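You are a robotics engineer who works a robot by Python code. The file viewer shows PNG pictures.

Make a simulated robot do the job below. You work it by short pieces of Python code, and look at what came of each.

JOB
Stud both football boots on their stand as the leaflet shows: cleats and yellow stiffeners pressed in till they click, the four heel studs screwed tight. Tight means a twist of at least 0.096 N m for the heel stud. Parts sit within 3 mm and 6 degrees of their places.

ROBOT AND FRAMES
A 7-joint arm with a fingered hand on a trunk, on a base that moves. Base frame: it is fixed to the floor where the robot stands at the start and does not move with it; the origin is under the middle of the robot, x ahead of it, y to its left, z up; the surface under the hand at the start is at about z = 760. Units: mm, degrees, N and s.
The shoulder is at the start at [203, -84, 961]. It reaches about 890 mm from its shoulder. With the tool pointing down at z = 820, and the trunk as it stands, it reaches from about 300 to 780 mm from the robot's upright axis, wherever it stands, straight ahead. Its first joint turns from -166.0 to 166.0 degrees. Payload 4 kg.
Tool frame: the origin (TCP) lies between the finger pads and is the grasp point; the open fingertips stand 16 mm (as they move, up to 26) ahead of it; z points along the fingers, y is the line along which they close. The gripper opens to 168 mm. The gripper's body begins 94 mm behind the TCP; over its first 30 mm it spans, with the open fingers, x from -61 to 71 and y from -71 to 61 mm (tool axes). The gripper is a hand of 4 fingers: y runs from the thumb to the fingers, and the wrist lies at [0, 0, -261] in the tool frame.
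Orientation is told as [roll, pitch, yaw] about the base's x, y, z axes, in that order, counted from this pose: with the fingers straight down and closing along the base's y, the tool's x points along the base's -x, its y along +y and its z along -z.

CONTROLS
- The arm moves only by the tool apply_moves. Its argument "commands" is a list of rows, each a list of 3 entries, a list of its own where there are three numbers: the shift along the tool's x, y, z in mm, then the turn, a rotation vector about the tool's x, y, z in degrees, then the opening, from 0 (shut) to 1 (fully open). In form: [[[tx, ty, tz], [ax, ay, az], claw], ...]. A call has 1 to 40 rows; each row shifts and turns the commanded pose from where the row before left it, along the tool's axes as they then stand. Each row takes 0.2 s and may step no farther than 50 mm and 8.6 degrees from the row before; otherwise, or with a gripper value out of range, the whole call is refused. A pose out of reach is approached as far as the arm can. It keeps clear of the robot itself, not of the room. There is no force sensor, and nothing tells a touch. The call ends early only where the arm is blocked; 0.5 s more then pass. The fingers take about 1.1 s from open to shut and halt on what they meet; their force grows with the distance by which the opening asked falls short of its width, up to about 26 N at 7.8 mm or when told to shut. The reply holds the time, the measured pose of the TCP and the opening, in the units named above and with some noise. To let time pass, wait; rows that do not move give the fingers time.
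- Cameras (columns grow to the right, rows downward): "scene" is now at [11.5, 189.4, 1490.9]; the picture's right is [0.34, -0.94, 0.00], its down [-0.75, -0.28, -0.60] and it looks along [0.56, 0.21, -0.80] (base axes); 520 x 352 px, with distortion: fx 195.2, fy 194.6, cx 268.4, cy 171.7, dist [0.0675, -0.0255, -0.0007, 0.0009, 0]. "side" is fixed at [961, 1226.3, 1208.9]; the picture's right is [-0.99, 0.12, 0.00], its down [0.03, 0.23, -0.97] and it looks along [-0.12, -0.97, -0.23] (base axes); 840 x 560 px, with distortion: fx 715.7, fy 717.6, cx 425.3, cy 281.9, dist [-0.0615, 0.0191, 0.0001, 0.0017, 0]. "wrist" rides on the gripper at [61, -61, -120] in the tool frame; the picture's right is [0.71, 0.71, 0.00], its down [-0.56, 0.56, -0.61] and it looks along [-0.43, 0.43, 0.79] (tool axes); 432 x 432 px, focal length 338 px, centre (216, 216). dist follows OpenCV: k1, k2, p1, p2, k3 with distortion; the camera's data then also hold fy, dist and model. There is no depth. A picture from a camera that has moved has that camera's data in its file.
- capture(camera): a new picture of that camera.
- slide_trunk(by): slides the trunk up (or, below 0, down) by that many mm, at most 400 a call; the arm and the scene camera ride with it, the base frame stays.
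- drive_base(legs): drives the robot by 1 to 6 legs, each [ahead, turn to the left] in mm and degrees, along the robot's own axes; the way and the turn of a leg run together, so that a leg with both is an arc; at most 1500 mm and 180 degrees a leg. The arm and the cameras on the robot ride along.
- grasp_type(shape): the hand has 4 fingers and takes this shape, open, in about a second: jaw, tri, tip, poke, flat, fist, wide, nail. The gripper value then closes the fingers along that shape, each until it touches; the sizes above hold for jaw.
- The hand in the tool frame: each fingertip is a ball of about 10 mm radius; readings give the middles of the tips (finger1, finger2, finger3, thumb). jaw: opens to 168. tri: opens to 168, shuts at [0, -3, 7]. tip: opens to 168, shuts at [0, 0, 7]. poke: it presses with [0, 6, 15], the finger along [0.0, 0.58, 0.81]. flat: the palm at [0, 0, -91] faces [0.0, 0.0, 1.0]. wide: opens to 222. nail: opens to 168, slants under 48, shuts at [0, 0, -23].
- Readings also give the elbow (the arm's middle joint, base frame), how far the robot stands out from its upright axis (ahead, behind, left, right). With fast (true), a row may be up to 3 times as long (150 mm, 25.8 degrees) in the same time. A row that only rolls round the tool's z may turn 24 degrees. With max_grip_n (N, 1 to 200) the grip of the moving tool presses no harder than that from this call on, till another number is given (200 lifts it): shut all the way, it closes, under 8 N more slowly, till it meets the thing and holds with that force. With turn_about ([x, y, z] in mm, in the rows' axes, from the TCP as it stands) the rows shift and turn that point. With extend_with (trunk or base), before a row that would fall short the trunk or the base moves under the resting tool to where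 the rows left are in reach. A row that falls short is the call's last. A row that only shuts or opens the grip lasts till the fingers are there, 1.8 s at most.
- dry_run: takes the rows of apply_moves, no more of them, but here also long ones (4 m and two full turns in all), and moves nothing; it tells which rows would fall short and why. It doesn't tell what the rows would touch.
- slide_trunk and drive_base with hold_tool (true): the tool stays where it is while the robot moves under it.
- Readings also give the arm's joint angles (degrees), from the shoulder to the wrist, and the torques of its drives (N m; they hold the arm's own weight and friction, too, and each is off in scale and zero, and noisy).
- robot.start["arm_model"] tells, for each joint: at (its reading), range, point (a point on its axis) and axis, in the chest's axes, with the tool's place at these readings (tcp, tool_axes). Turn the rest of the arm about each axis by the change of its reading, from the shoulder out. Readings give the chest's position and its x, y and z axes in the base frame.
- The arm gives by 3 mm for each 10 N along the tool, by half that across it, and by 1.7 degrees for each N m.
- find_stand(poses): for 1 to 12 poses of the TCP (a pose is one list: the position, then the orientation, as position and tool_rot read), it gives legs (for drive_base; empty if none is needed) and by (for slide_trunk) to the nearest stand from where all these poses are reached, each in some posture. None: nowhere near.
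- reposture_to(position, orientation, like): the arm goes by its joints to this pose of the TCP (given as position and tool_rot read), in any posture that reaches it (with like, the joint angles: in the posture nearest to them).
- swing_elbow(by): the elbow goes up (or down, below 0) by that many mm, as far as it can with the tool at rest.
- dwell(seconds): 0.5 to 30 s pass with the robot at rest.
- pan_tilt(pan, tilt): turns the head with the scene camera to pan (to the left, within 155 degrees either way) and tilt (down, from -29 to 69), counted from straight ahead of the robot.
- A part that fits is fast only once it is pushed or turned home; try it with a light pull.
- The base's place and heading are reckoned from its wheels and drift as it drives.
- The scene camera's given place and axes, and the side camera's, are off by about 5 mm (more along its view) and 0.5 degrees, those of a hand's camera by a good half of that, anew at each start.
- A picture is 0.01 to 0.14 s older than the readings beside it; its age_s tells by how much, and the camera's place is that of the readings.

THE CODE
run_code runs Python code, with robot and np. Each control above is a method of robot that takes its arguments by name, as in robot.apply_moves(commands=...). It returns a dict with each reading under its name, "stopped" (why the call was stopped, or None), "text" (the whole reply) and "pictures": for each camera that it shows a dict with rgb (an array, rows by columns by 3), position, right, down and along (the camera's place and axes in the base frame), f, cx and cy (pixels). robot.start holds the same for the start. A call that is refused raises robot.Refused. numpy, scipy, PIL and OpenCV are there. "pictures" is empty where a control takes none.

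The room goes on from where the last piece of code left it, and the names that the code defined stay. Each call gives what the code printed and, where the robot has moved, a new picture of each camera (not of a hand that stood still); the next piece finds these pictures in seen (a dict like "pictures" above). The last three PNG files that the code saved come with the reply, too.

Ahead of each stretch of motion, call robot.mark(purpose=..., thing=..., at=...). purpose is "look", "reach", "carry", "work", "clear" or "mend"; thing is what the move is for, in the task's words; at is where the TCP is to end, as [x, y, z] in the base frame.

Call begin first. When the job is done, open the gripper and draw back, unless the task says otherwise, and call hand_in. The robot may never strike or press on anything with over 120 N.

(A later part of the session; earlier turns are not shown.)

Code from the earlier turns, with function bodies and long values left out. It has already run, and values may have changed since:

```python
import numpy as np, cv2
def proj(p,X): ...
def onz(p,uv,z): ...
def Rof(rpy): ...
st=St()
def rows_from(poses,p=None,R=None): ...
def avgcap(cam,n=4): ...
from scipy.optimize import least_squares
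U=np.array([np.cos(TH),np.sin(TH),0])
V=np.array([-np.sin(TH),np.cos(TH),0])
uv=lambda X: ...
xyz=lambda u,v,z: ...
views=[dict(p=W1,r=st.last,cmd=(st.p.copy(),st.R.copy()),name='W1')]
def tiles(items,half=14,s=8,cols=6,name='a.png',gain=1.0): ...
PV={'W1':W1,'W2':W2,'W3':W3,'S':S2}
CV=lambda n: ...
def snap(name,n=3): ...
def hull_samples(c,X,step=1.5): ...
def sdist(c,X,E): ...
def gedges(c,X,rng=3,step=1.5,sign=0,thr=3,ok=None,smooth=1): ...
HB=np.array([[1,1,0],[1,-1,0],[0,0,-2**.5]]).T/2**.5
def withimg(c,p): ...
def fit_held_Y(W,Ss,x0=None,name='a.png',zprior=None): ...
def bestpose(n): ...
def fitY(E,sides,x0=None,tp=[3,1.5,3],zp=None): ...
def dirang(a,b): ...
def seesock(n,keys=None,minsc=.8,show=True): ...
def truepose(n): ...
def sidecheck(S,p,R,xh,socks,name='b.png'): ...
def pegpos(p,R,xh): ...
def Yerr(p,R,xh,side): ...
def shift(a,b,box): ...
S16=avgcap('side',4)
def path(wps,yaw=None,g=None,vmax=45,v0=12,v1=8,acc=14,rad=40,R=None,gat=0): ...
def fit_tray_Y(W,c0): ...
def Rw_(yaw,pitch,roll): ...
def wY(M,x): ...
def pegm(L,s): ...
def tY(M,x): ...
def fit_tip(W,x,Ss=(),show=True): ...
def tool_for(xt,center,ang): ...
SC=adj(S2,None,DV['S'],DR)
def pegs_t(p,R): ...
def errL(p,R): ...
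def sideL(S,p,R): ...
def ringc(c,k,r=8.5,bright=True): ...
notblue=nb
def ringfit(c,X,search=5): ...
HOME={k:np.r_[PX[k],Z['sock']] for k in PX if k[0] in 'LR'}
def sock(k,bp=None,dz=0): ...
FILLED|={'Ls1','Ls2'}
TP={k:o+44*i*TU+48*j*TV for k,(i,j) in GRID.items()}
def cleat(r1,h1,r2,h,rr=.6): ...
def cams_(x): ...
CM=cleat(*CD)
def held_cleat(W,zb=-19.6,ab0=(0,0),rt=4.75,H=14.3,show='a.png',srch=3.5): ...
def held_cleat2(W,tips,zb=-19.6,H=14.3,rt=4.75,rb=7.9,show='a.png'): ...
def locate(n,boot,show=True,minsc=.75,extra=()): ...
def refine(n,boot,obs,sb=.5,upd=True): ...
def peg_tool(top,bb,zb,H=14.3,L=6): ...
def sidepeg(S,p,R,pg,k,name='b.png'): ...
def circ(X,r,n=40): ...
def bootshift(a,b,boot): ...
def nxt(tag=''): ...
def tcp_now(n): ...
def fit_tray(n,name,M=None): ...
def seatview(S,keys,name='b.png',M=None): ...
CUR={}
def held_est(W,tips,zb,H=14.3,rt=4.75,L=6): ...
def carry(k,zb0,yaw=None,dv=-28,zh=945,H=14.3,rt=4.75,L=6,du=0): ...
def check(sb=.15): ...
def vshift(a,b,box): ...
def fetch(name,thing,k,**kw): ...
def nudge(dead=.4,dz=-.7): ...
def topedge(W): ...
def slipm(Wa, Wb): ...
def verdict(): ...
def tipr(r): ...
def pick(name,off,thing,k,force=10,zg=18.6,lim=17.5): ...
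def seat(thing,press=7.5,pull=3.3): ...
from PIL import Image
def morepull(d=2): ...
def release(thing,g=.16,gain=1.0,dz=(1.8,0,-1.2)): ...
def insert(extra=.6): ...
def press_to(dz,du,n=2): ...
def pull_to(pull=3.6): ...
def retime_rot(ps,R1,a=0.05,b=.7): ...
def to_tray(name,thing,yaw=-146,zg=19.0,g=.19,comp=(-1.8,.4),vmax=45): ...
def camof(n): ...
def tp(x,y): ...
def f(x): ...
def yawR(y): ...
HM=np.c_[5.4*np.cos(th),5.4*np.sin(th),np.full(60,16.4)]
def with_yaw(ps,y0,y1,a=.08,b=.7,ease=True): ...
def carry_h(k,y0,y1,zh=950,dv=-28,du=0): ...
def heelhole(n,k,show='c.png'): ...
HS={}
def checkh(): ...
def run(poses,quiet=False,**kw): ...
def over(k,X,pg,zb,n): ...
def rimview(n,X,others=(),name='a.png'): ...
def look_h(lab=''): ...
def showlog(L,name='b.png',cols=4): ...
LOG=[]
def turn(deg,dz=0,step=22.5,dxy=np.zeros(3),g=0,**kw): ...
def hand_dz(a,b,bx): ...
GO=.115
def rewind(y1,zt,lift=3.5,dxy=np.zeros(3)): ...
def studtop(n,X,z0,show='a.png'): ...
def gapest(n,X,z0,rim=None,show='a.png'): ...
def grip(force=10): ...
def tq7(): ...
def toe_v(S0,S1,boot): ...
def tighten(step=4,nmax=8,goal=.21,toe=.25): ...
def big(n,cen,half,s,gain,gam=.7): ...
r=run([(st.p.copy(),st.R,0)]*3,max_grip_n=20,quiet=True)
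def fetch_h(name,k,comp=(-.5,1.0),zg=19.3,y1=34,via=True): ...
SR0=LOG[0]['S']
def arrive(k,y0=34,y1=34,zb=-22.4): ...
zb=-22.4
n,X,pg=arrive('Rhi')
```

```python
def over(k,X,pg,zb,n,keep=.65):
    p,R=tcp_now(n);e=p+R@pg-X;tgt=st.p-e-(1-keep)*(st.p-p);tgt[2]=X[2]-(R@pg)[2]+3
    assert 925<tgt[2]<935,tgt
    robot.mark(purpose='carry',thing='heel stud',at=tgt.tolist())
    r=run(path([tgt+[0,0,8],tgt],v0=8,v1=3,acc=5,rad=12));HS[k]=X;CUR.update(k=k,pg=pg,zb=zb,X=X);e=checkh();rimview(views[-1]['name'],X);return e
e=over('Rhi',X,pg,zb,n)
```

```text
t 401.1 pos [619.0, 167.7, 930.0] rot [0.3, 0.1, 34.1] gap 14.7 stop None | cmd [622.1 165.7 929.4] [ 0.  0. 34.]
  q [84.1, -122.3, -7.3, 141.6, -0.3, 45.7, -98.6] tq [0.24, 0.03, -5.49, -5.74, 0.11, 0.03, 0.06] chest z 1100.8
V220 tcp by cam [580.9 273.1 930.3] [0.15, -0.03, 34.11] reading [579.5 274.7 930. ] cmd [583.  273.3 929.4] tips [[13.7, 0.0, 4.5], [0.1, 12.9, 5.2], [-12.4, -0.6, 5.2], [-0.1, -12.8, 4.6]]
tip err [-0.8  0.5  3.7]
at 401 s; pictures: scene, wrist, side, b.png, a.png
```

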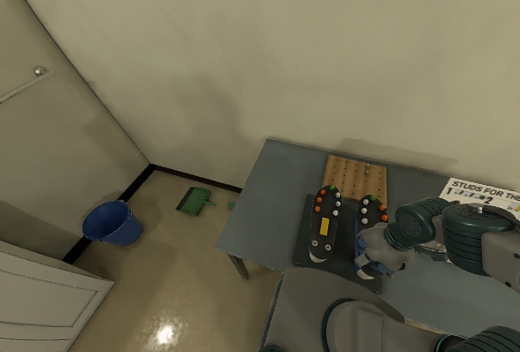

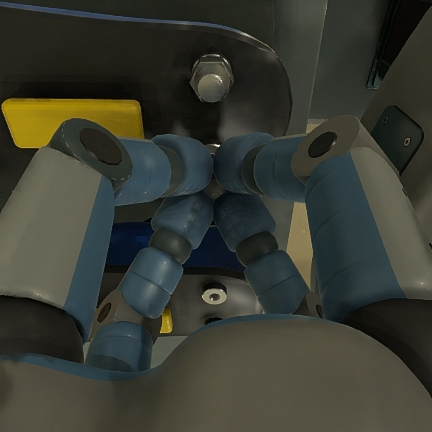

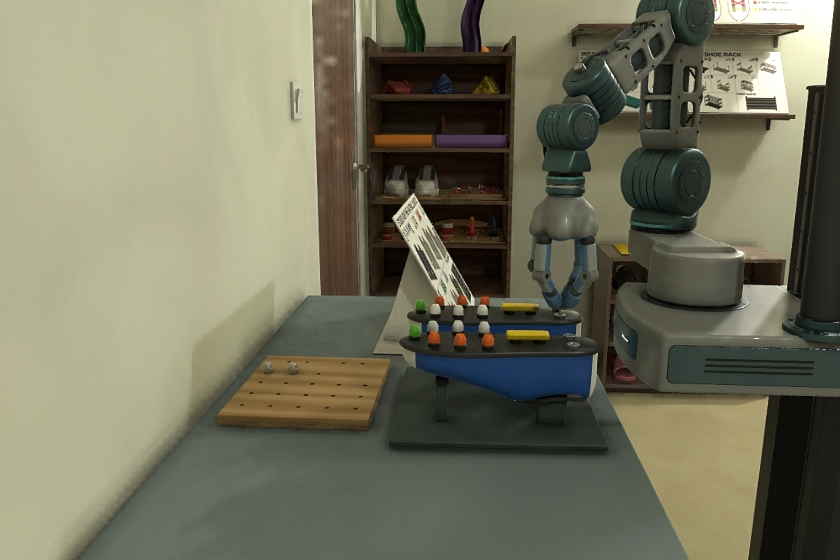

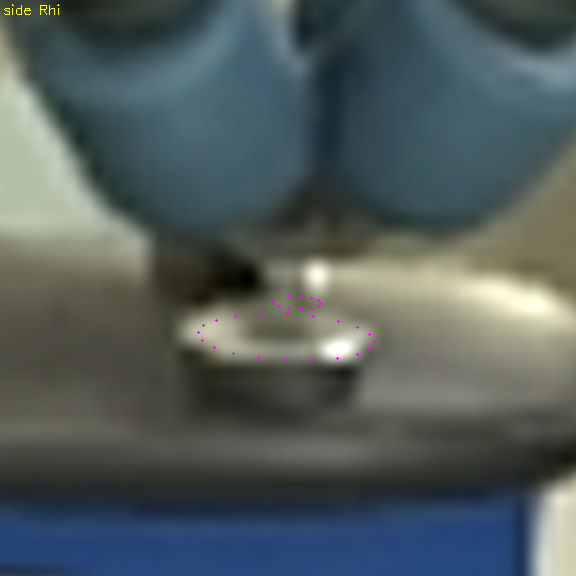

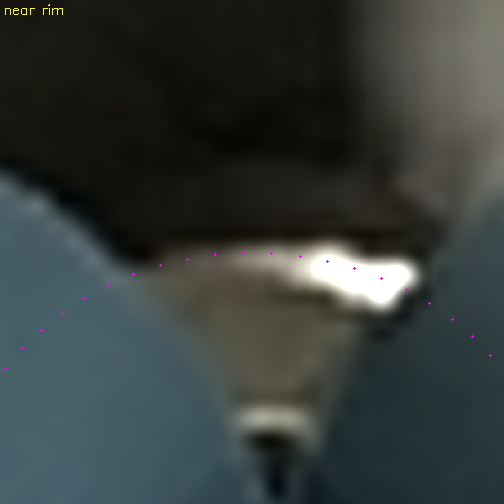

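```python
def set_in(d):
    X=CUR['X'];p1=st.p+d;zc=X[2]+28.4
    run([(np.r_[p1[:2],z],st.R,0) for z in (st.p[2]-.5,zc+1,zc-1,zc-2.8,zc-4.2)],quiet=True)
    l=look_h('set');showlog([dict(S=CUR['S'],lab='above'),l]);return l['p'][2]-X[2]
h=set_in(1.4*U-.6*V)
```

```text
V221 tcp by cam [582.9 273.1 925.6] [0.13, -0.03, 34.14] reading [582.  273.1 924.7] cmd [584.4 272.7 922.4] tips [[13.7, 0.0, 4.5], [0.1, 12.9, 5.2], [-11.5, 0.4, 5.4], [-0.1, -12.8, 4.6]]
set tcp-sock [ 2.1 -0.2 26.9] cmd-sock [ 4.  -0.6 24.2] J7 -98.8 tq [0.53, 0.52, -5.5, -5.85, 0.36, -0.28, 0.03] [('toe', (-0.36, 0.05, 0.997)), ('mid', (-0.28, 0.1, 0.987))]
at 403 s; pictures: scene, wrist, side, b.png
```

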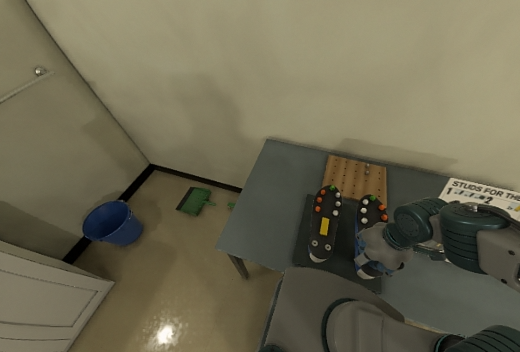

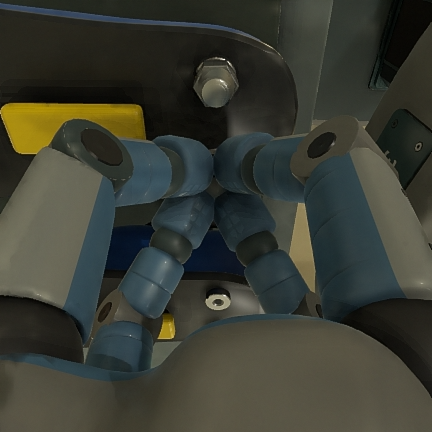

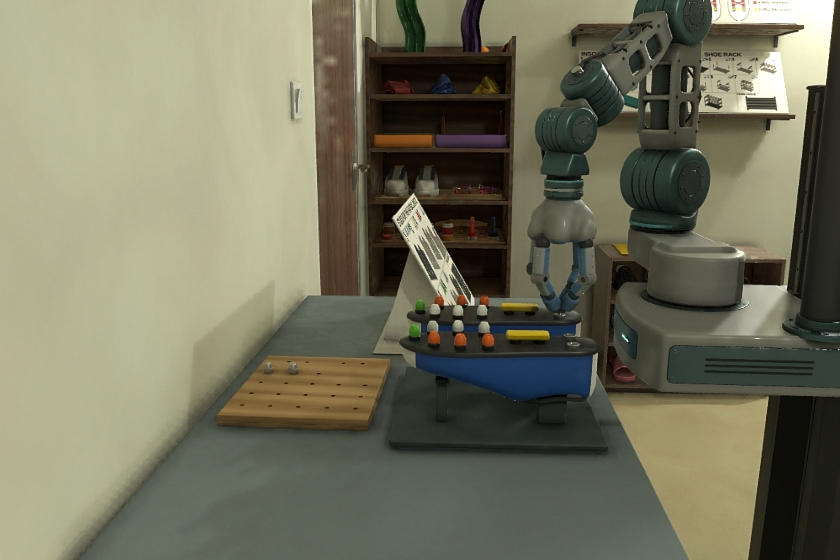

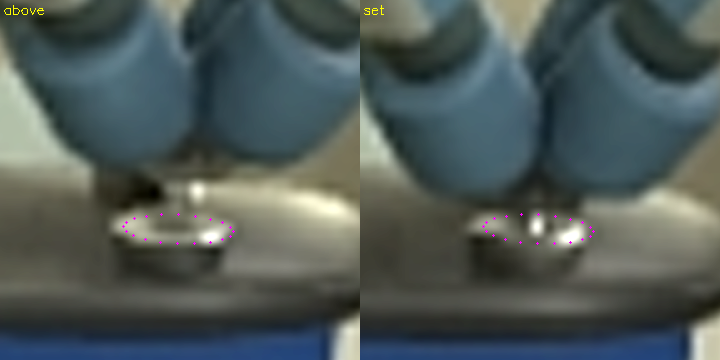

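```python
def first_stroke(deg,dxy=np.zeros(3)):
    X=CUR['X'];k=CUR['k'];robot.mark(purpose='work',thing='heel stud',at=(X+[0,0,22.8]).tolist())
    turn(deg,dz=.2,dxy=dxy);la=look_h('first')
    run([(st.p+[0,0,2],st.R,0),(st.p+[0,0,3.8],st.R,0)],quiet=True);lb=look_h('pull');showlog(LOG[-2:])
    q=proj(SC,X)[0].astype(int);hb=(q[0]-16,q[1]+5,q[0]+22,q[1]+18)
    print('hand',shift(la['S'],lb['S'],(q[0]-16,q[1]-24,q[0]+18,q[1]-7)),'heel',shift(la['S'],lb['S'],hb))
first_stroke(258,dxy=-1.2*U)
```

```text
V222 tcp by cam [581.8 273.6 924.1] [0.15, -0.29, 135.56] reading [580.5 275.1 923.5] cmd [583.2 272.7 922.2] tips [[13.7, 0.0, 4.5], [0.1, 12.9, 5.2], [-11.5, 0.4, 5.4], [0.0, -12.5, 4.8]]
first tcp-sock [ 0.7  1.1 25.5] cmd-sock [ 2.8 -0.6 24. ] J7 152.2 tq [0.76, 0.87, -6.72, -5.17, 0.46, -0.22, 0.07] [('toe', (-0.9, 0.48, 0.991)), ('mid', (-0.54, 0.15, 0.97))]
V223 tcp by cam [581.9 272.7 926.1] [0.15, -0.42, 135.85] reading [581.2 272.1 926. ] cmd [583.2 272.7 926. ] tips [[13.7, 0.0, 4.5], [0.1, 12.9, 5.2], [-11.5, 0.4, 5.4], [0.0, -12.5, 4.8]]
pull tcp-sock [ 1.1 -0.9 27.8] cmd-sock [ 2.8 -0.6 27.8] J7 152.5 tq [0.17, 0.71, -7.77, -6.65, 0.56, -0.41, 0.06] [('toe', (-0.81, -0.16, 0.993)), ('mid', (-0.57, -0.23, 0.975))]
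hand (-0.3, -1.47, 0.963) heel (-0.1, -0.9, 0.978)
at 407 s; pictures: scene, wrist, side, b.png
```

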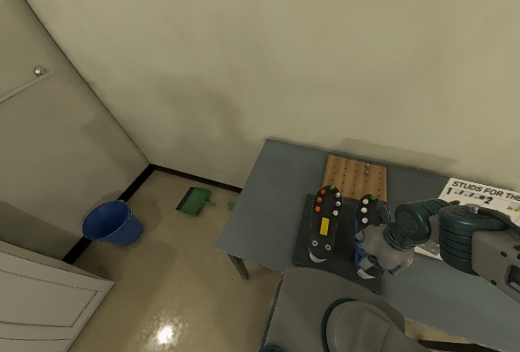

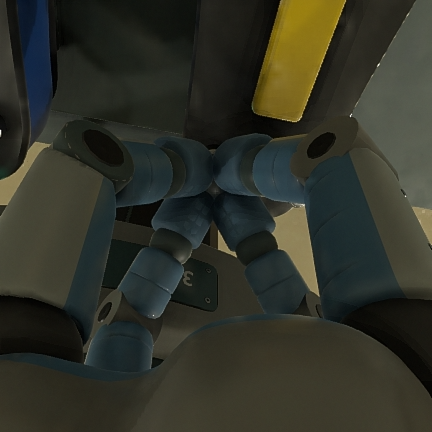

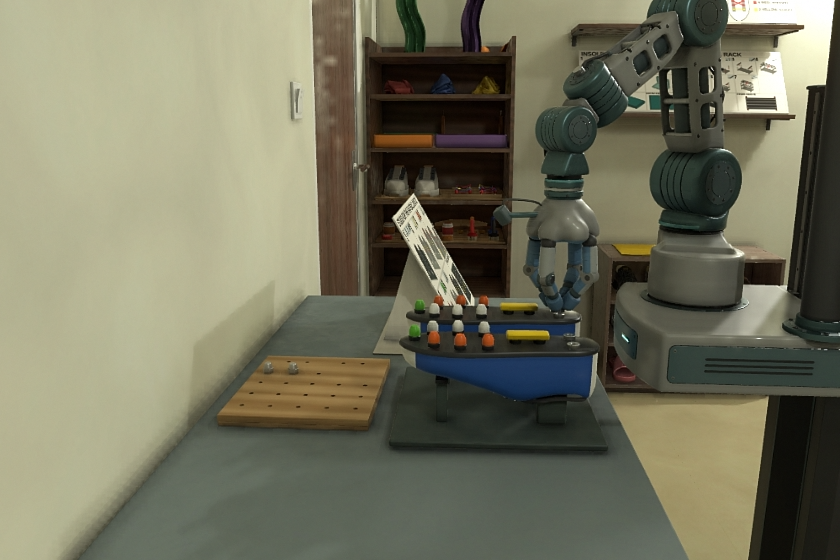

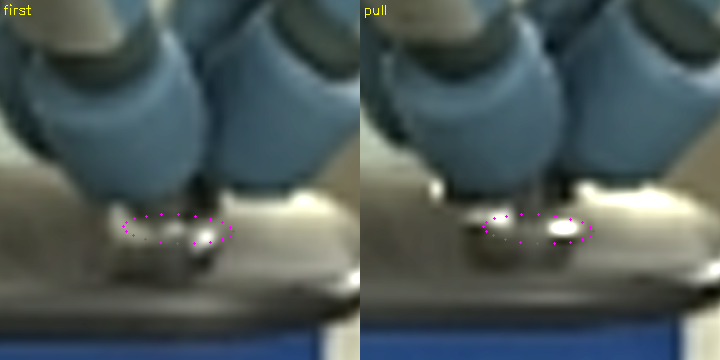

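```python
def stroke(yhi,deg,g,names):
    X=CUR['X'];k=CUR['k']
    rewind(yhi,X[2]+g+19.6);l=look_h('rewound');g,A=gapest(l['n'],X,g);names.append(l['n'])
    d=(A-l['p'])*[1,1,0];L=np.linalg.norm(d);assert L<3,L
    grip();S0=avgcap('side',3);turn(deg,dz=.6,dxy=d*(.6 if L>.8 else 0));lb=look_h('stroke');t=toe_v(S0,lb['S'],k[0]);print('   -> tq7',tq7(),'toe',t)
    return g,t
run([(st.p+[0,0,-2.6],st.R,0)],quiet=True)
names=[];g=4.5
for i in range(3):
    g,t=stroke(91,315,g-.62,names)
    if tq7()>.13: break
tiles([(camof(n_),np.array([213,173]),n_,[]) for n_ in names],half=30,s=8,cols=len(names),gain=2.6,name='c.png')
```

```text
V224 tcp by cam [582.8 273.3 923.7] [0.09, 0.05, 91.26] reading [581.3 273.1 924.1] cmd [583.2 272.7 921.7] tips [[18.5, -0.1, 6.7], [0.3, 19.4, 6.2], [-19.1, -0.2, 5.3], [0.0, -18.6, 5.3]]
rewound tcp-sock [ 1.7 -0.1 25.7] cmd-sock [ 2.8 -0.6 23.5] J7 -153.7 tq [0.31, 0.6, -4.96, -5.24, -0.01, -0.09, 0.04] [('toe', (-0.85, 0.33, 0.993)), ('mid', (-0.49, 0.1, 0.979))]
gap 4.48 axis-sock [ 1.4 -1.1] axis-tcp [-0.2 -1. ] 70
tips [14.1 14.2 14.4 14.4]
V225 tcp by cam [581.9 272.7 924.5] [0.07, -0.41, 135.73] reading [581.4 272.7 924.4] cmd [583.  272.1 921.1] tips [[11.9, 0.4, 5.9], [0.0, 13.6, 5.2], [-14.0, 0.2, 5.3], [0.0, -13.3, 4.6]]
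stroke tcp-sock [ 1.3 -0.6 26.2] cmd-sock [ 2.6 -1.2 22.9] J7 152.1 tq [-0.34, 0.4, -7.47, -6.3, 0.18, -0.53, 0.03] [('toe', (-0.46, 0.48, 0.995)), ('mid', (-0.28, 0.2, 0.982))]
   -> tq7 0.03 toe (0.19, -0.23, 0.993)
V226 tcp by cam [583.2 272.7 923.8] [0.3, -0.16, 91.22] reading [581.  272.7 922.5] cmd [583.  272.1 921.7] tips [[19.2, 0.4, 6.1], [-0.4, 19.5, 6.0], [-18.6, -0.2, 7.0], [0.2, -19.3, 7.3]]
rewound tcp-sock [ 1.7 -0.6 24.9] cmd-sock [ 2.6 -1.2 23.5] J7 -153.8 tq [-0.02, 0.5, -4.46, -5.86, 0.07, -0.05, 0.08] [('toe', (-0.45, 0.52, 0.994)), ('mid', (-0.26, 0.24, 0.979))]
gap 3.46 axis-sock [1.5 0.1] axis-tcp [-0.2  0.7] 68
tips [12.8 13.3 14.3 13.1]
V227 tcp by cam [582.  273.4 923. ] [0.1, -0.45, 135.62] reading [581.1 272.9 924.1] cmd [583.  272.1 921.1] tips [[12.8, 0.4, 5.6], [0.9, 13.3, 5.0], [-13.4, -0.4, 6.0], [-0.2, -11.6, 6.3]]
stroke tcp-sock [ 1.1 -0.2 25.3] cmd-sock [ 2.6 -1.2 22.9] J7 152.5 tq [-0.33, 0.42, -7.61, -6.67, 0.13, -0.4, 0.01] [('toe', (-0.4, 0.35, 0.996)), ('mid', (-0.28, 0.16, 0.985))]
   -> tq7 0.01 toe (-0.12, -0.04, 0.998)
V228 tcp by cam [582.5 272.6 923.1] [0.27, -0.1, 91.03] reading [581.4 274.4 923.7] cmd [583.  272.1 920.7] tips [[19.6, -0.1, 5.0], [0.3, 19.9, 7.2], [-19.6, 0.2, 5.7], [-0.2, -19.3, 7.1]]
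rewound tcp-sock [ 1.5  0.2 25.2] cmd-sock [ 2.6 -1.2 22.4] J7 -154.8 tq [0.77, 0.08, -5.51, -5.54, 0.06, -0.02, 0.07] [('toe', (-0.42, 0.35, 0.996)), ('mid', (-0.27, 0.18, 0.984))]
gap 3.63 axis-sock [ 0.5 -0.3] axis-tcp [-1.1 -0.5] 68
tips [14.  14.4 12.9 13.1]
V229 tcp by cam [582.6 272.9 923.3] [0.2, -0.31, 135.6] reading [580.3 274.  923.2] cmd [582.4 271.8 920.1] tips [[13.0, -0.2, 6.2], [-0.2, 13.2, 7.6], [-12.9, -0.2, 6.8], [0.3, -11.6, 7.1]]
stroke tcp-sock [ 1.   0.2 25. ] cmd-sock [ 2.  -1.5 21.8] J7 152.6 tq [-0.11, 0.17, -7.36, -5.2, 0.16, -0.07, 0.07] [('toe', (-0.56, 0.2, 0.996)), ('mid', (-0.35, 0.01, 0.988))]
   -> tq7 0.07 toe (-0.23, -0.22, 0.995)
at 434 s; pictures: scene, wrist, side, a.png, c.png
```

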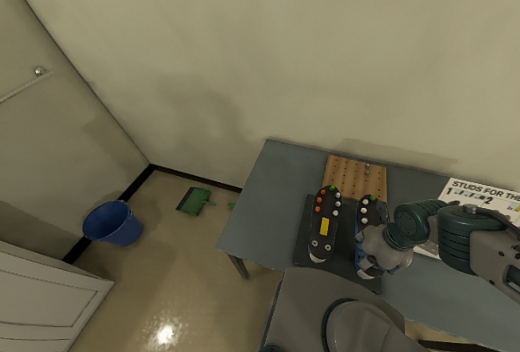

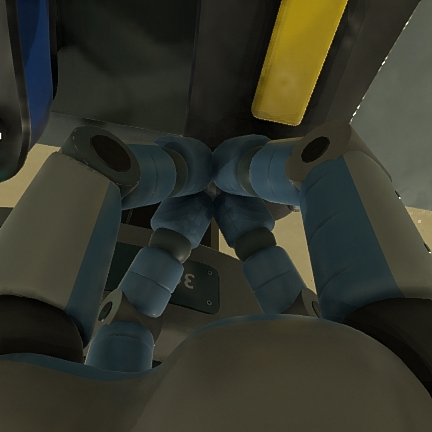

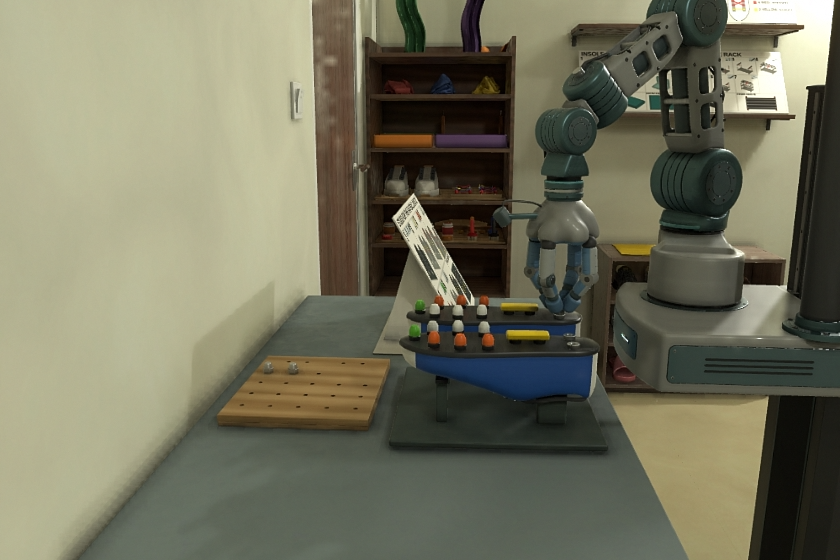

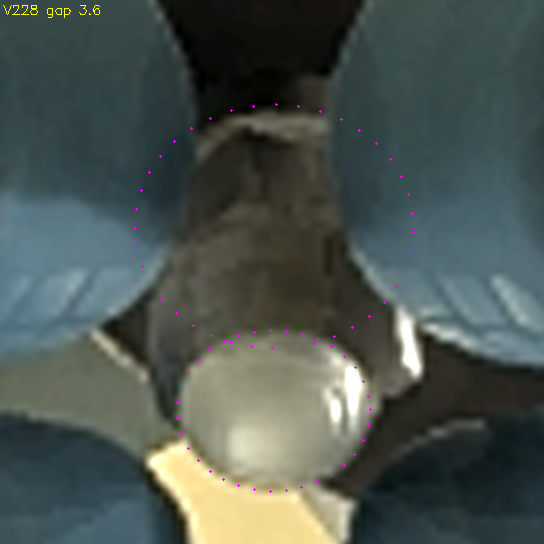

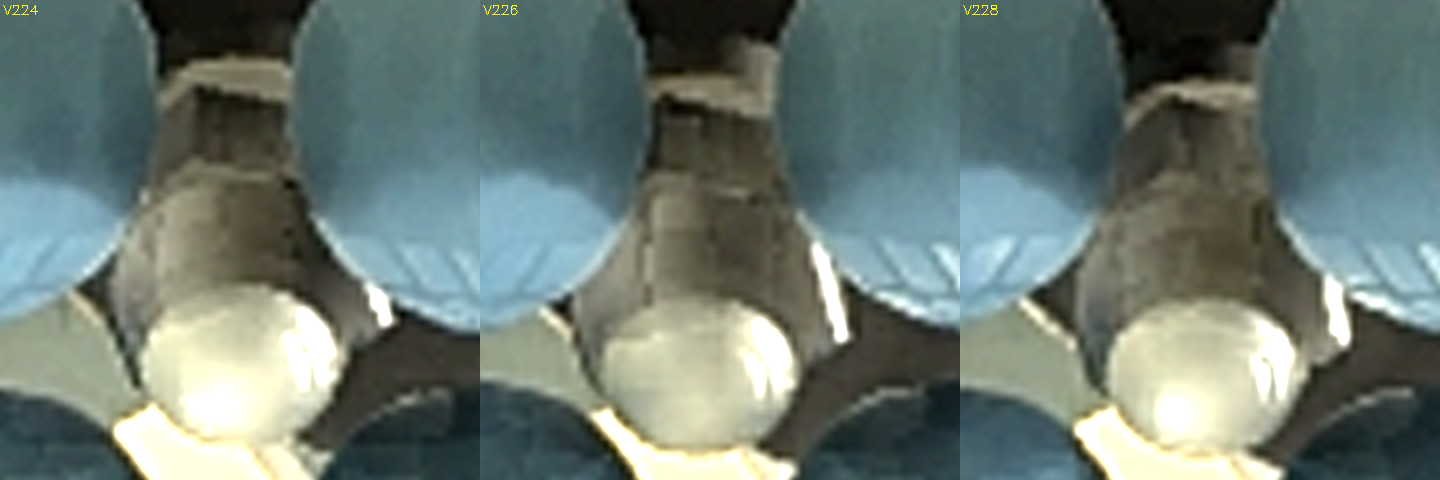

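```python
names=[];g,t=stroke(91,315,2.2,names)
```

```text
V230 tcp by cam [581.7 271.  922.5] [0.37, -0.17, 91.19] reading [580.7 271.7 922.8] cmd [582.4 271.8 920. ] tips [[19.4, 0.9, 6.8], [0.0, 19.0, 5.5], [-19.0, 1.1, 6.7], [0.2, -20.0, 7.5]]
rewound tcp-sock [ 0.8 -2.  24.4] cmd-sock [ 2.  -1.5 21.8] J7 -155.2 tq [0.18, 0.27, -5.28, -5.83, 0.08, 0.02, 0.07] [('toe', (-0.44, 0.26, 0.996)), ('mid', (-0.31, 0.16, 0.985))]
gap 2.2 axis-sock [ 0.5 -1.1] axis-tcp [-0.3  0.9] 63
tips [11.8 13.2 13.7 12.5]
V231 tcp by cam [581.4 272.2 922.9] [-0.03, -0.25, 135.68] reading [579.9 274.1 923.5] cmd [582.2 272.3 919.4] tips [[11.0, -0.7, 5.5], [0.2, 11.7, 5.5], [-13.0, 0.3, 6.6], [-0.1, -12.0, 5.2]]
stroke tcp-sock [ 0.2 -0.1 25. ] cmd-sock [ 1.8 -1.  21.2] J7 152.4 tq [0.29, -0.52, -6.81, -5.14, -0.51, -0.33, 0.14] [('toe', (0.18, 0.14, 0.995)), ('mid', (0.15, 0.1, 0.99))]
   -> tq7 0.14 toe (0.56, -0.15, 0.991)
at 442 s; pictures: scene, wrist, side, a.png
```

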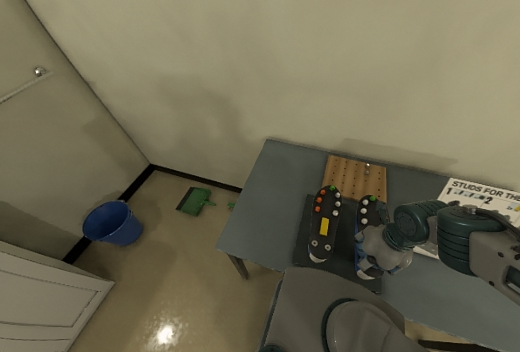

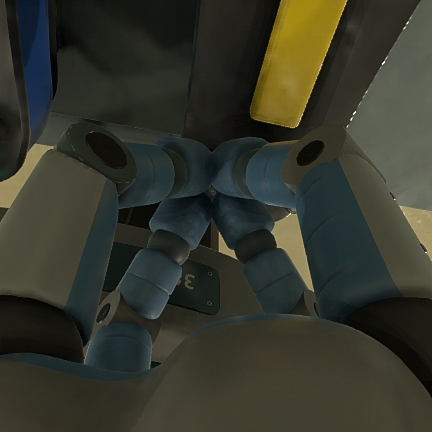

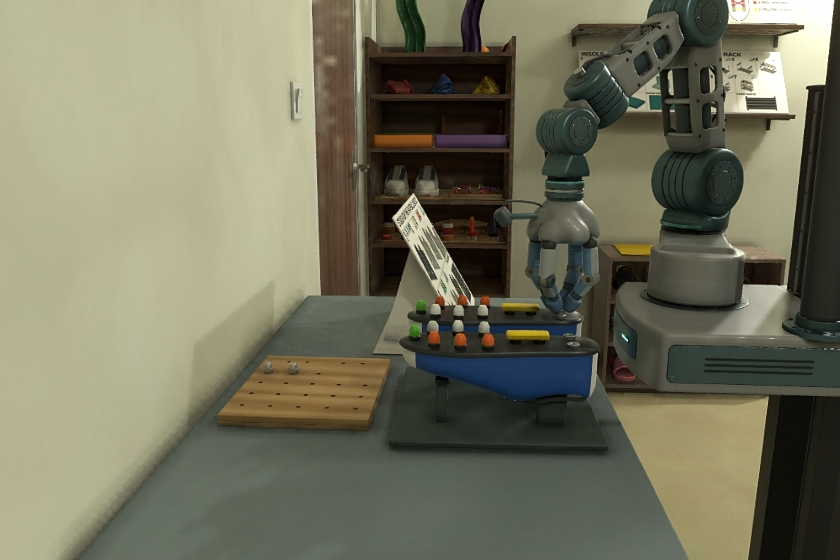

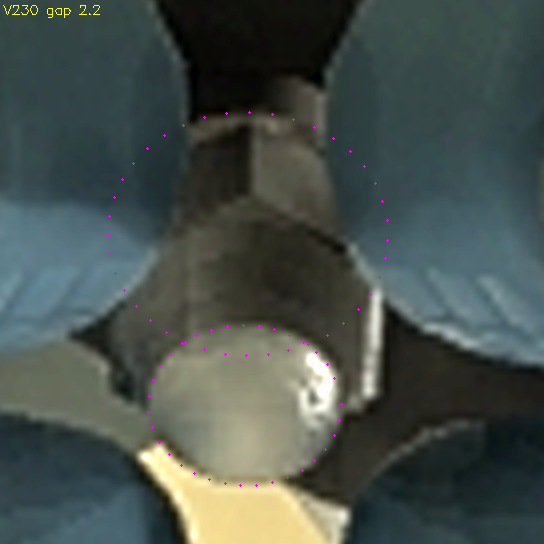

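```python
def go_low(y,dxy=np.zeros(3),g=.143):
    X=CUR['X'];robot.mark(purpose='work',thing='heel stud',at=(X+[0,0,14.5]).tolist())
    p0=st.p.copy();y0=st.yaw;run([(p0,st.R,GO)],quiet=True);n=max(int(np.ceil(abs(y-y0)/22)),1);p1=p0+dxy
    ps=[(np.r_[p1[:2],X[2]+(25 if i<n else 23)],Rof([0,0,y0+(y-y0)*i/n]),GO if i<n else g) for i in range(1,n+1)]
    ps+=[(np.r_[p1[:2],X[2]+z],Rof([0,0,y]),g) for z in (21,17,14)];st.yaw=y
    run(ps,quiet=True,fast=True);l=look_h('low');gp,A=gapest(l['n'],X,1.2);showlog(LOG[-1:]);return l,A
l,A=go_low(-143,dxy=-.4*U+.3*V)
```

```text
V232 tcp by cam [582.  271.9 913.9] [-0.19, 0.04, -143.05] reading [581.8 273.8 915.2] cmd [581.8 272.6 912.2] tips [[21.5, 0.3, 6.6], [0.0, 21.4, 7.1], [-21.6, -0.5, 5.6], [0.8, -21.7, 6.0]]
low tcp-sock [ 1.5 -0.5 16.3] cmd-sock [ 1.4 -0.7 14. ] J7 78.7 tq [-0.12, 0.52, -5.3, -5.6, -0.11, -0.07, 0.01] [('toe', (0.16, 0.11, 0.996)), ('mid', (0.15, 0.09, 0.99))]
gap 1.94 axis-sock [0.7 0.1] axis-tcp [-0.8  0.6] 72
at 446 s; pictures: scene, wrist, side, a.png, b.png
```

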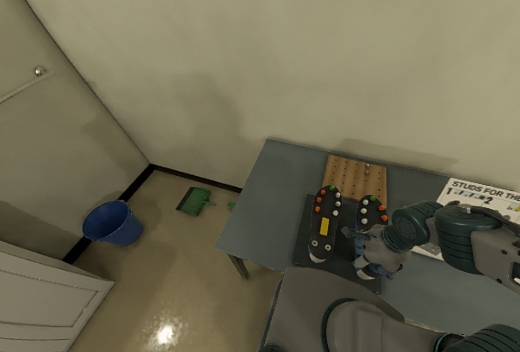

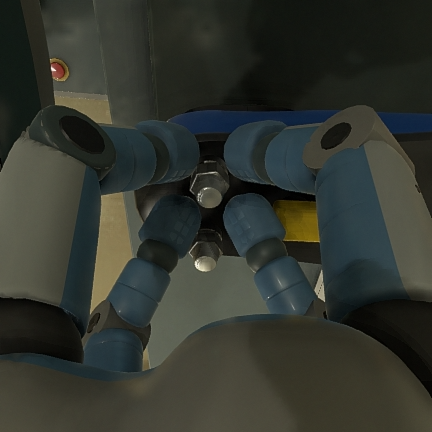

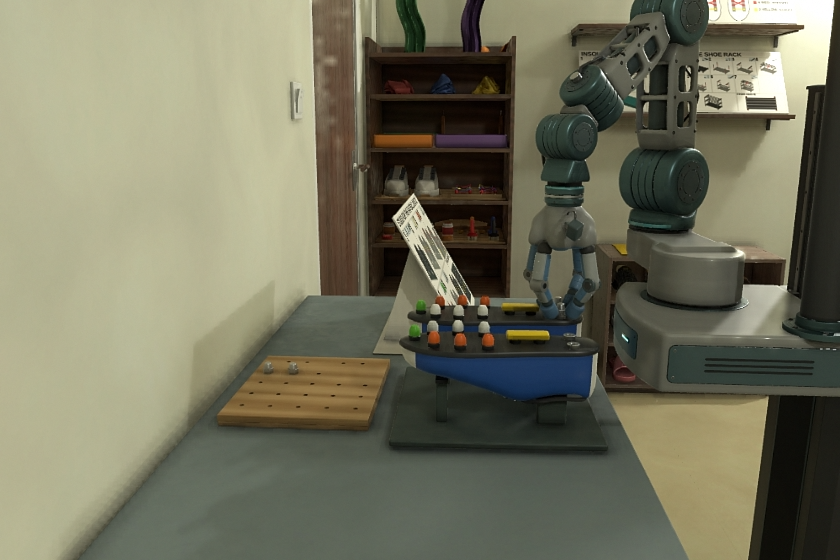

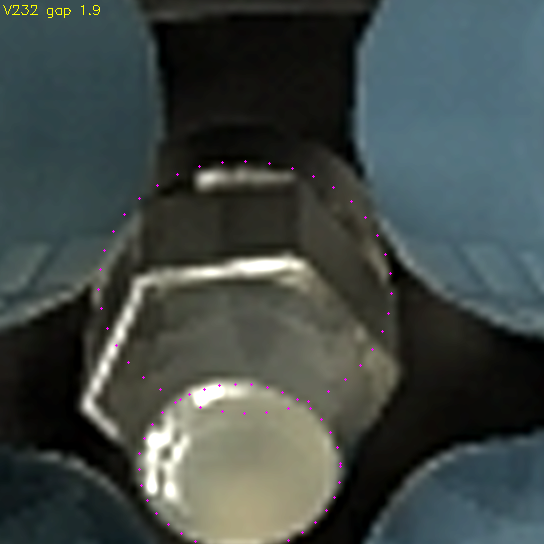

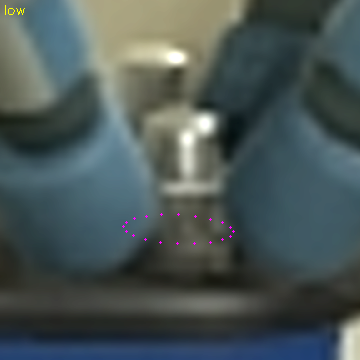

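```python
def hex_tighten(l,A,goal=.22,nmax=9):
    X=CUR['X'];d=(A-l['p'])*[1,1,0];L=np.linalg.norm(d);dz=np.clip(l['p'][2]-X[2]-14.6,0,2.2)
    if dz>.6 or L>1: run([(st.p+d*(.7 if L>1 else 0)+[0,0,-dz],st.R,st.g)],quiet=True)
    r=run([(st.p.copy(),st.R,0)]*3,max_grip_n=20,quiet=True);print(r['fingertips'],tq7())
    run([(st.p+[0,0,-2],st.R,0)],quiet=True);la=look_h('hexgrip')
    k=CUR['k'];S0=la['S'];out=[];tot=0
    for i in range(nmax):
        s=4 if i==0 else 2.5;turn(s);tot+=s;S1=avgcap('side',4);t=toe_v(S0,S1,k[0]);out.append(tq7());print(tot,'tq7',tq7(),'J7',st.last['joint angles'][6],'toe',t)
        if (len(out)>1 and np.mean(out[-2:])>=goal) or tq7()>.29 or (t and abs(t[1])>1.2): break
    lb=look_h('tight');showlog(LOG[-2:]);return out
o=hex_tighten(l,A)
```

```text
[[14.0, -0.9, 5.8], [0.2, 15.2, 5.8], [-15.8, -0.3, 5.8], [0.0, -16.4, 6.2]] 0.09
V233 tcp by cam [582.9 273.6 913.6] [-0.18, 0.12, -142.93] reading [580.8 273.3 912.9] cmd [581.8 272.6 908.5] tips [[14.0, -0.9, 5.8], [0.5, 14.1, 5.5], [-15.8, -0.3, 5.8], [0.0, -16.4, 6.2]]
hexgrip tcp-sock [ 1.5  0.1 15. ] cmd-sock [ 1.4 -0.7 10.3] J7 78.7 tq [-0.09, 0.48, -4.58, -4.42, 0.06, 0.01, 0.16] [('toe', (0.32, -0.05, 0.995)), ('mid', (0.27, 0.07, 0.99))]
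4 tq7 0.21 J7 82.0 toe (-0.08, 0.02, 0.999)
6.5 tq7 0.26 J7 84.2 toe (-0.05, 0.02, 0.999)
V234 tcp by cam [581.3 273.9 912. ] [-0.25, 0.2, -148.98] reading [581.  273.2 912.8] cmd [581.8 272.6 908.5] tips [[14.0, -0.9, 5.8], [0.5, 14.1, 5.5], [-15.8, -0.3, 5.8], [0.0, -16.4, 6.2]]
tight tcp-sock [ 0.8  0.3 14.2] cmd-sock [ 1.4 -0.7 10.3] J7 84.2 tq [0.99, 1.07, -4.5, -4.48, 0.43, -0.02, 0.26] [('toe', (0.29, 0.01, 0.994)), ('mid', (0.24, 0.11, 0.989))]
at 449 s; pictures: scene, wrist, side, b.png
```

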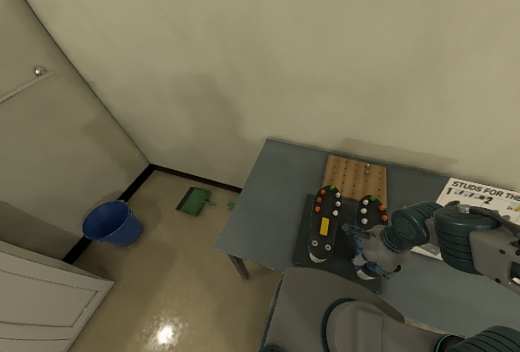

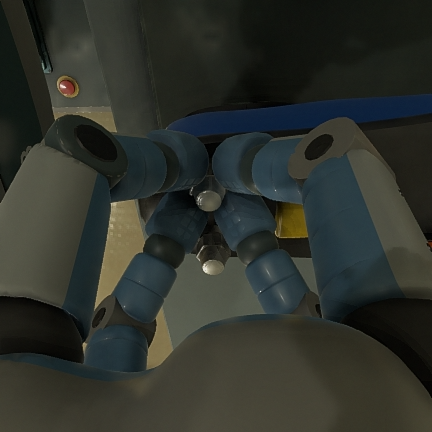

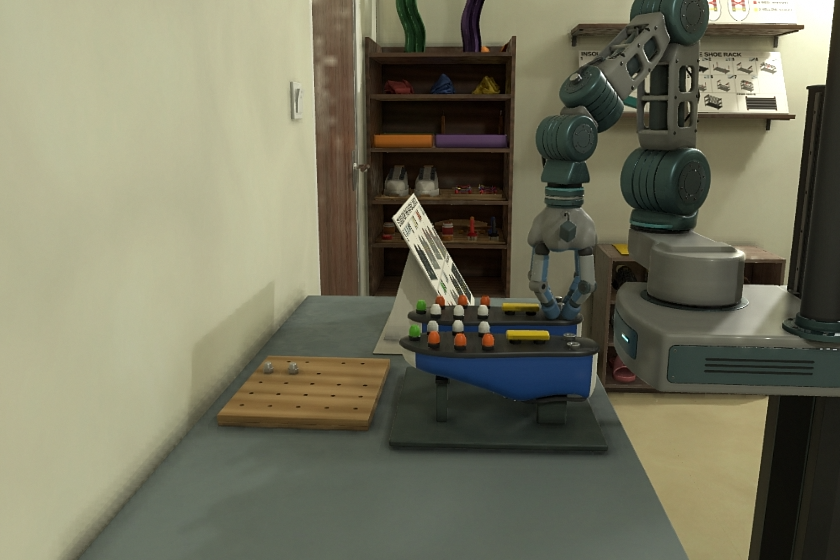

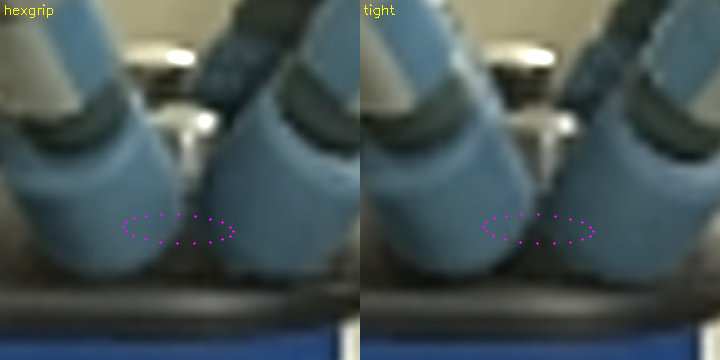

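```python
def fit_cleat(n,C,name='a.png'):
    c=camof(n);x=np.zeros(2)
    for it in range(4):
        E=gedges(c,CM+C+np.r_[x,0],rng=4.5 if it<2 else 2.5,ok=lambda a,b,P_:notblue(b) and notblue(a),step=1,smooth=.6)
        x=least_squares(lambda x:np.r_[sdist(c,CM+C+np.r_[x,0],E)/.5,x/3],x,loss='soft_l1',jac='3-point').x
    tiles([(c,np.array([213,180]),n,hull_samples(c,CM+C+np.r_[x,0],2)[0])],half=45,s=6,cols=1,gain=2,name=name);return C+np.r_[x,0],len(E)
def to_toe(k,guess,y1):
    robot.mark(purpose='clear',thing='heel stud',at=(st.p+[0,0,40]).tolist())
    run([(st.p+[0,0,2],st.R,.143)],quiet=True)
    T=guess+[0,0,20]+1.0*U;p0=st.p.copy()
    robot.mark(purpose='reach',thing='football boot',at=T.tolist())
    ps=path([np.r_[p0[:2],955],np.r_[T[:2],955],T],v0=8,v1=3,acc=7,rad=25,g=.165,gat=3,vmax=26)
    ps,fast=with_yaw(ps,st.yaw,y1,a=.09,b=.85)
    d=robot.dry_run(commands=rows_from(ps))['text'];assert d.startswith('every'),d
    r=run(ps,fast=bool(fast));n=nxt();snap(n);C,ne=fit_cleat(n,guess);p,R=tcp_now(n);print('cleat-home',uv(C-HOME[k]),'cleat-tcp',uv(C-p),ne);return n,C
FILLED.add('Rhi')
S=avgcap('side',6);print(shift(S16,S,(402,302,430,328)))
# the toe's place from the stiffener's edge in the wrist picture taken on the way in
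for n_,px in (('V189',((42,123),(152,122))),('V219',((4,20),(132,22))),('V220',((8,99),(134,100)))):
    c=camof(n_);a,b=[uv(onz(c,np.array(q,float),905)) for q in px];print(n_,a,b,np.degrees(np.arctan2(a[1]-b[1],a[0]-b[0])).round(2))
```

```text
(-0.04, -1.41, 0.892)
V189 [670.1 242.6 905. ] [614.3 242.9 905. ] -0.36
V219 [667.4 239.4 905. ] [612.4 240.9 905. ] -1.55
V220 [667.  239.3 905. ] [612.9 240.4 905. ] -1.24
at 449 s; pictures: none, as the robot has not moved
```

```python
n,C=to_toe('Rg',HOME['Rg']+[0,0,1.2]-.3*U-5.3*V,-11)
```

```text
rows 15 turn/row 15.4
t 453.4 pos [837.1, 106.2, 921.6] rot [0.1, 0.2, -11.3] gap 29.4 stop None | cmd [837.4 104.9 918.2] [  0.   0. -11.]
  q [62.8, -81.1, 19.7, 109.3, -0.2, 51.1, -73.0] tq [0.36, 0.56, -10.93, -6.19, 0.1, -0.06, 0.01] chest z 1100.4
V235 tcp by cam [805.5 251.8 921.5] [0.19, 0.12, -11.32] reading [805.1 252.8 921.6] cmd [805.5 251.6 918.2] tips [[22.7, -0.6, 5.5], [0.2, 23.5, 6.0], [-23.0, -0.5, 6.0], [-0.1, -22.3, 6.2]]
cleat-home [-1.5 -2.8  1.2] cleat-tcp [ -1.9   1.8 -23.3] 102
at 453 s; pictures: scene, wrist, side, a.png
```

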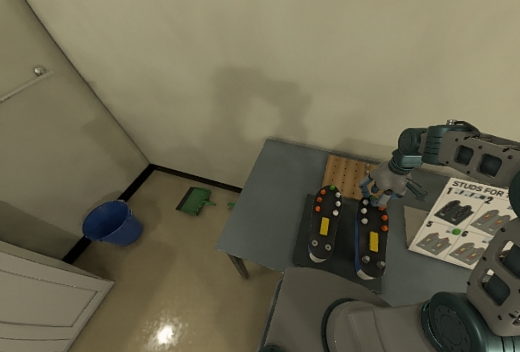

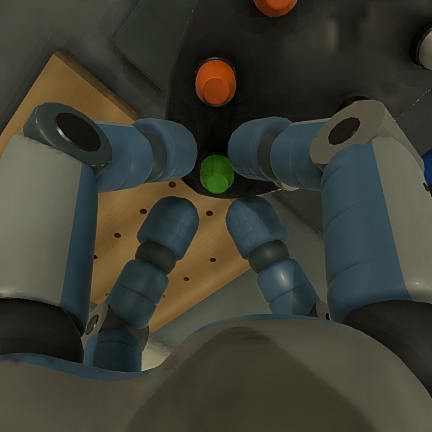

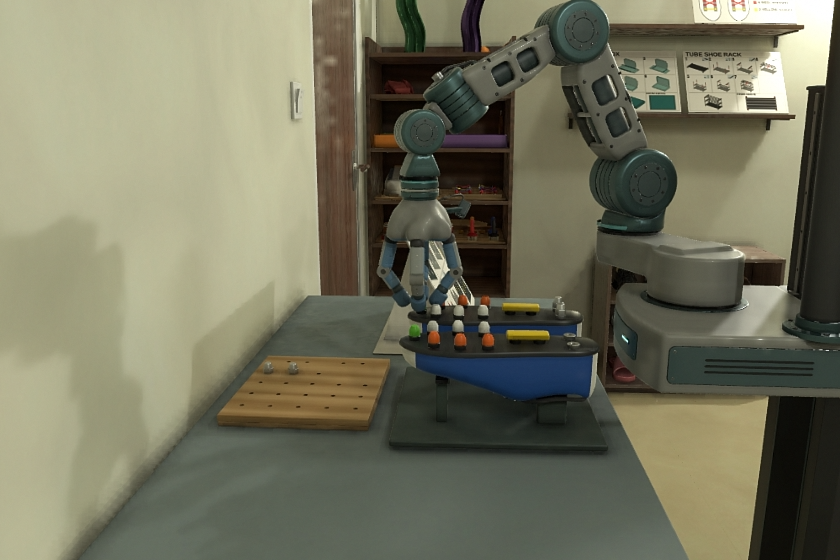

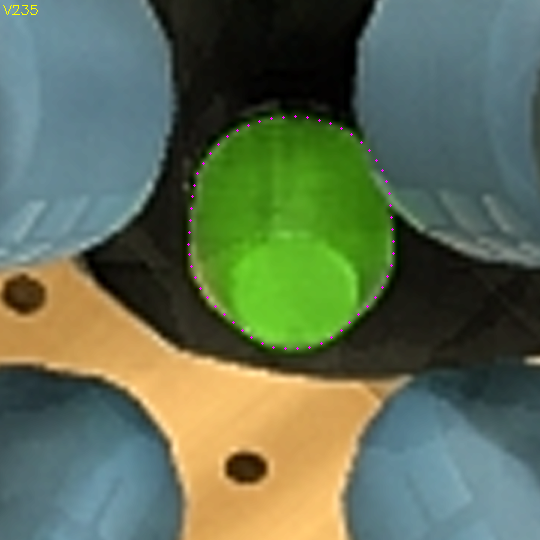

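```python
robot.mark(purpose='mend',thing='football boot',at=(HOME['Rg']+[0,0,20]).tolist())
p,R=tcp_now(n);d=(C-p)*[1,1,0]
run([(st.p+d+[0,0,-2.2],st.R,st.g)],quiet=True)
r=run([(st.p.copy(),st.R,0)]*2,max_grip_n=10,quiet=True);print(tipr(r).round(1))
p0=st.p.copy();dd=1.2*U+3.9*V
run([(p0+dd*.5+[0,0,1],st.R,0),(p0+dd+[0,0,1],st.R,0),(p0+dd,st.R,0)],quiet=True);n=nxt();snap(n);p,R=tcp_now(n);print('tcp-home',uv(p-HOME['Rg']))
S=avgcap('side',8);print([shift(S16,S,b) for b in ((402,312,416,328),(498,298,545,314),(566,312,586,330))])
a=np.vstack([np.clip(s['rgb'][290:345,395:600]*1.6,0,255) for s in (S16,S)]).astype(np.uint8)
Image.fromarray(a).resize((205*7,110*7),Image.BICUBIC).save('a.png')
```

```text
[13.9 12.2 12.3 13.1]
V236 tcp by cam [803.4 258.  919.7] [0.09, 0.02, -11.45] reading [803.6 258.9 920.4] cmd [804.9 257.3 916. ] tips [[12.8, 0.6, 6.6], [0.1, 11.8, 6.0], [-11.0, 0.1, 6.1], [0.4, -13.1, 6.1]]
tcp-home [-1.4  1.6 23. ]
[(0.26, -0.15, 0.944), (0.61, 0.07, 0.994), (0.37, -0.28, 0.99)]
at 457 s; pictures: scene, wrist, side, a.png
```

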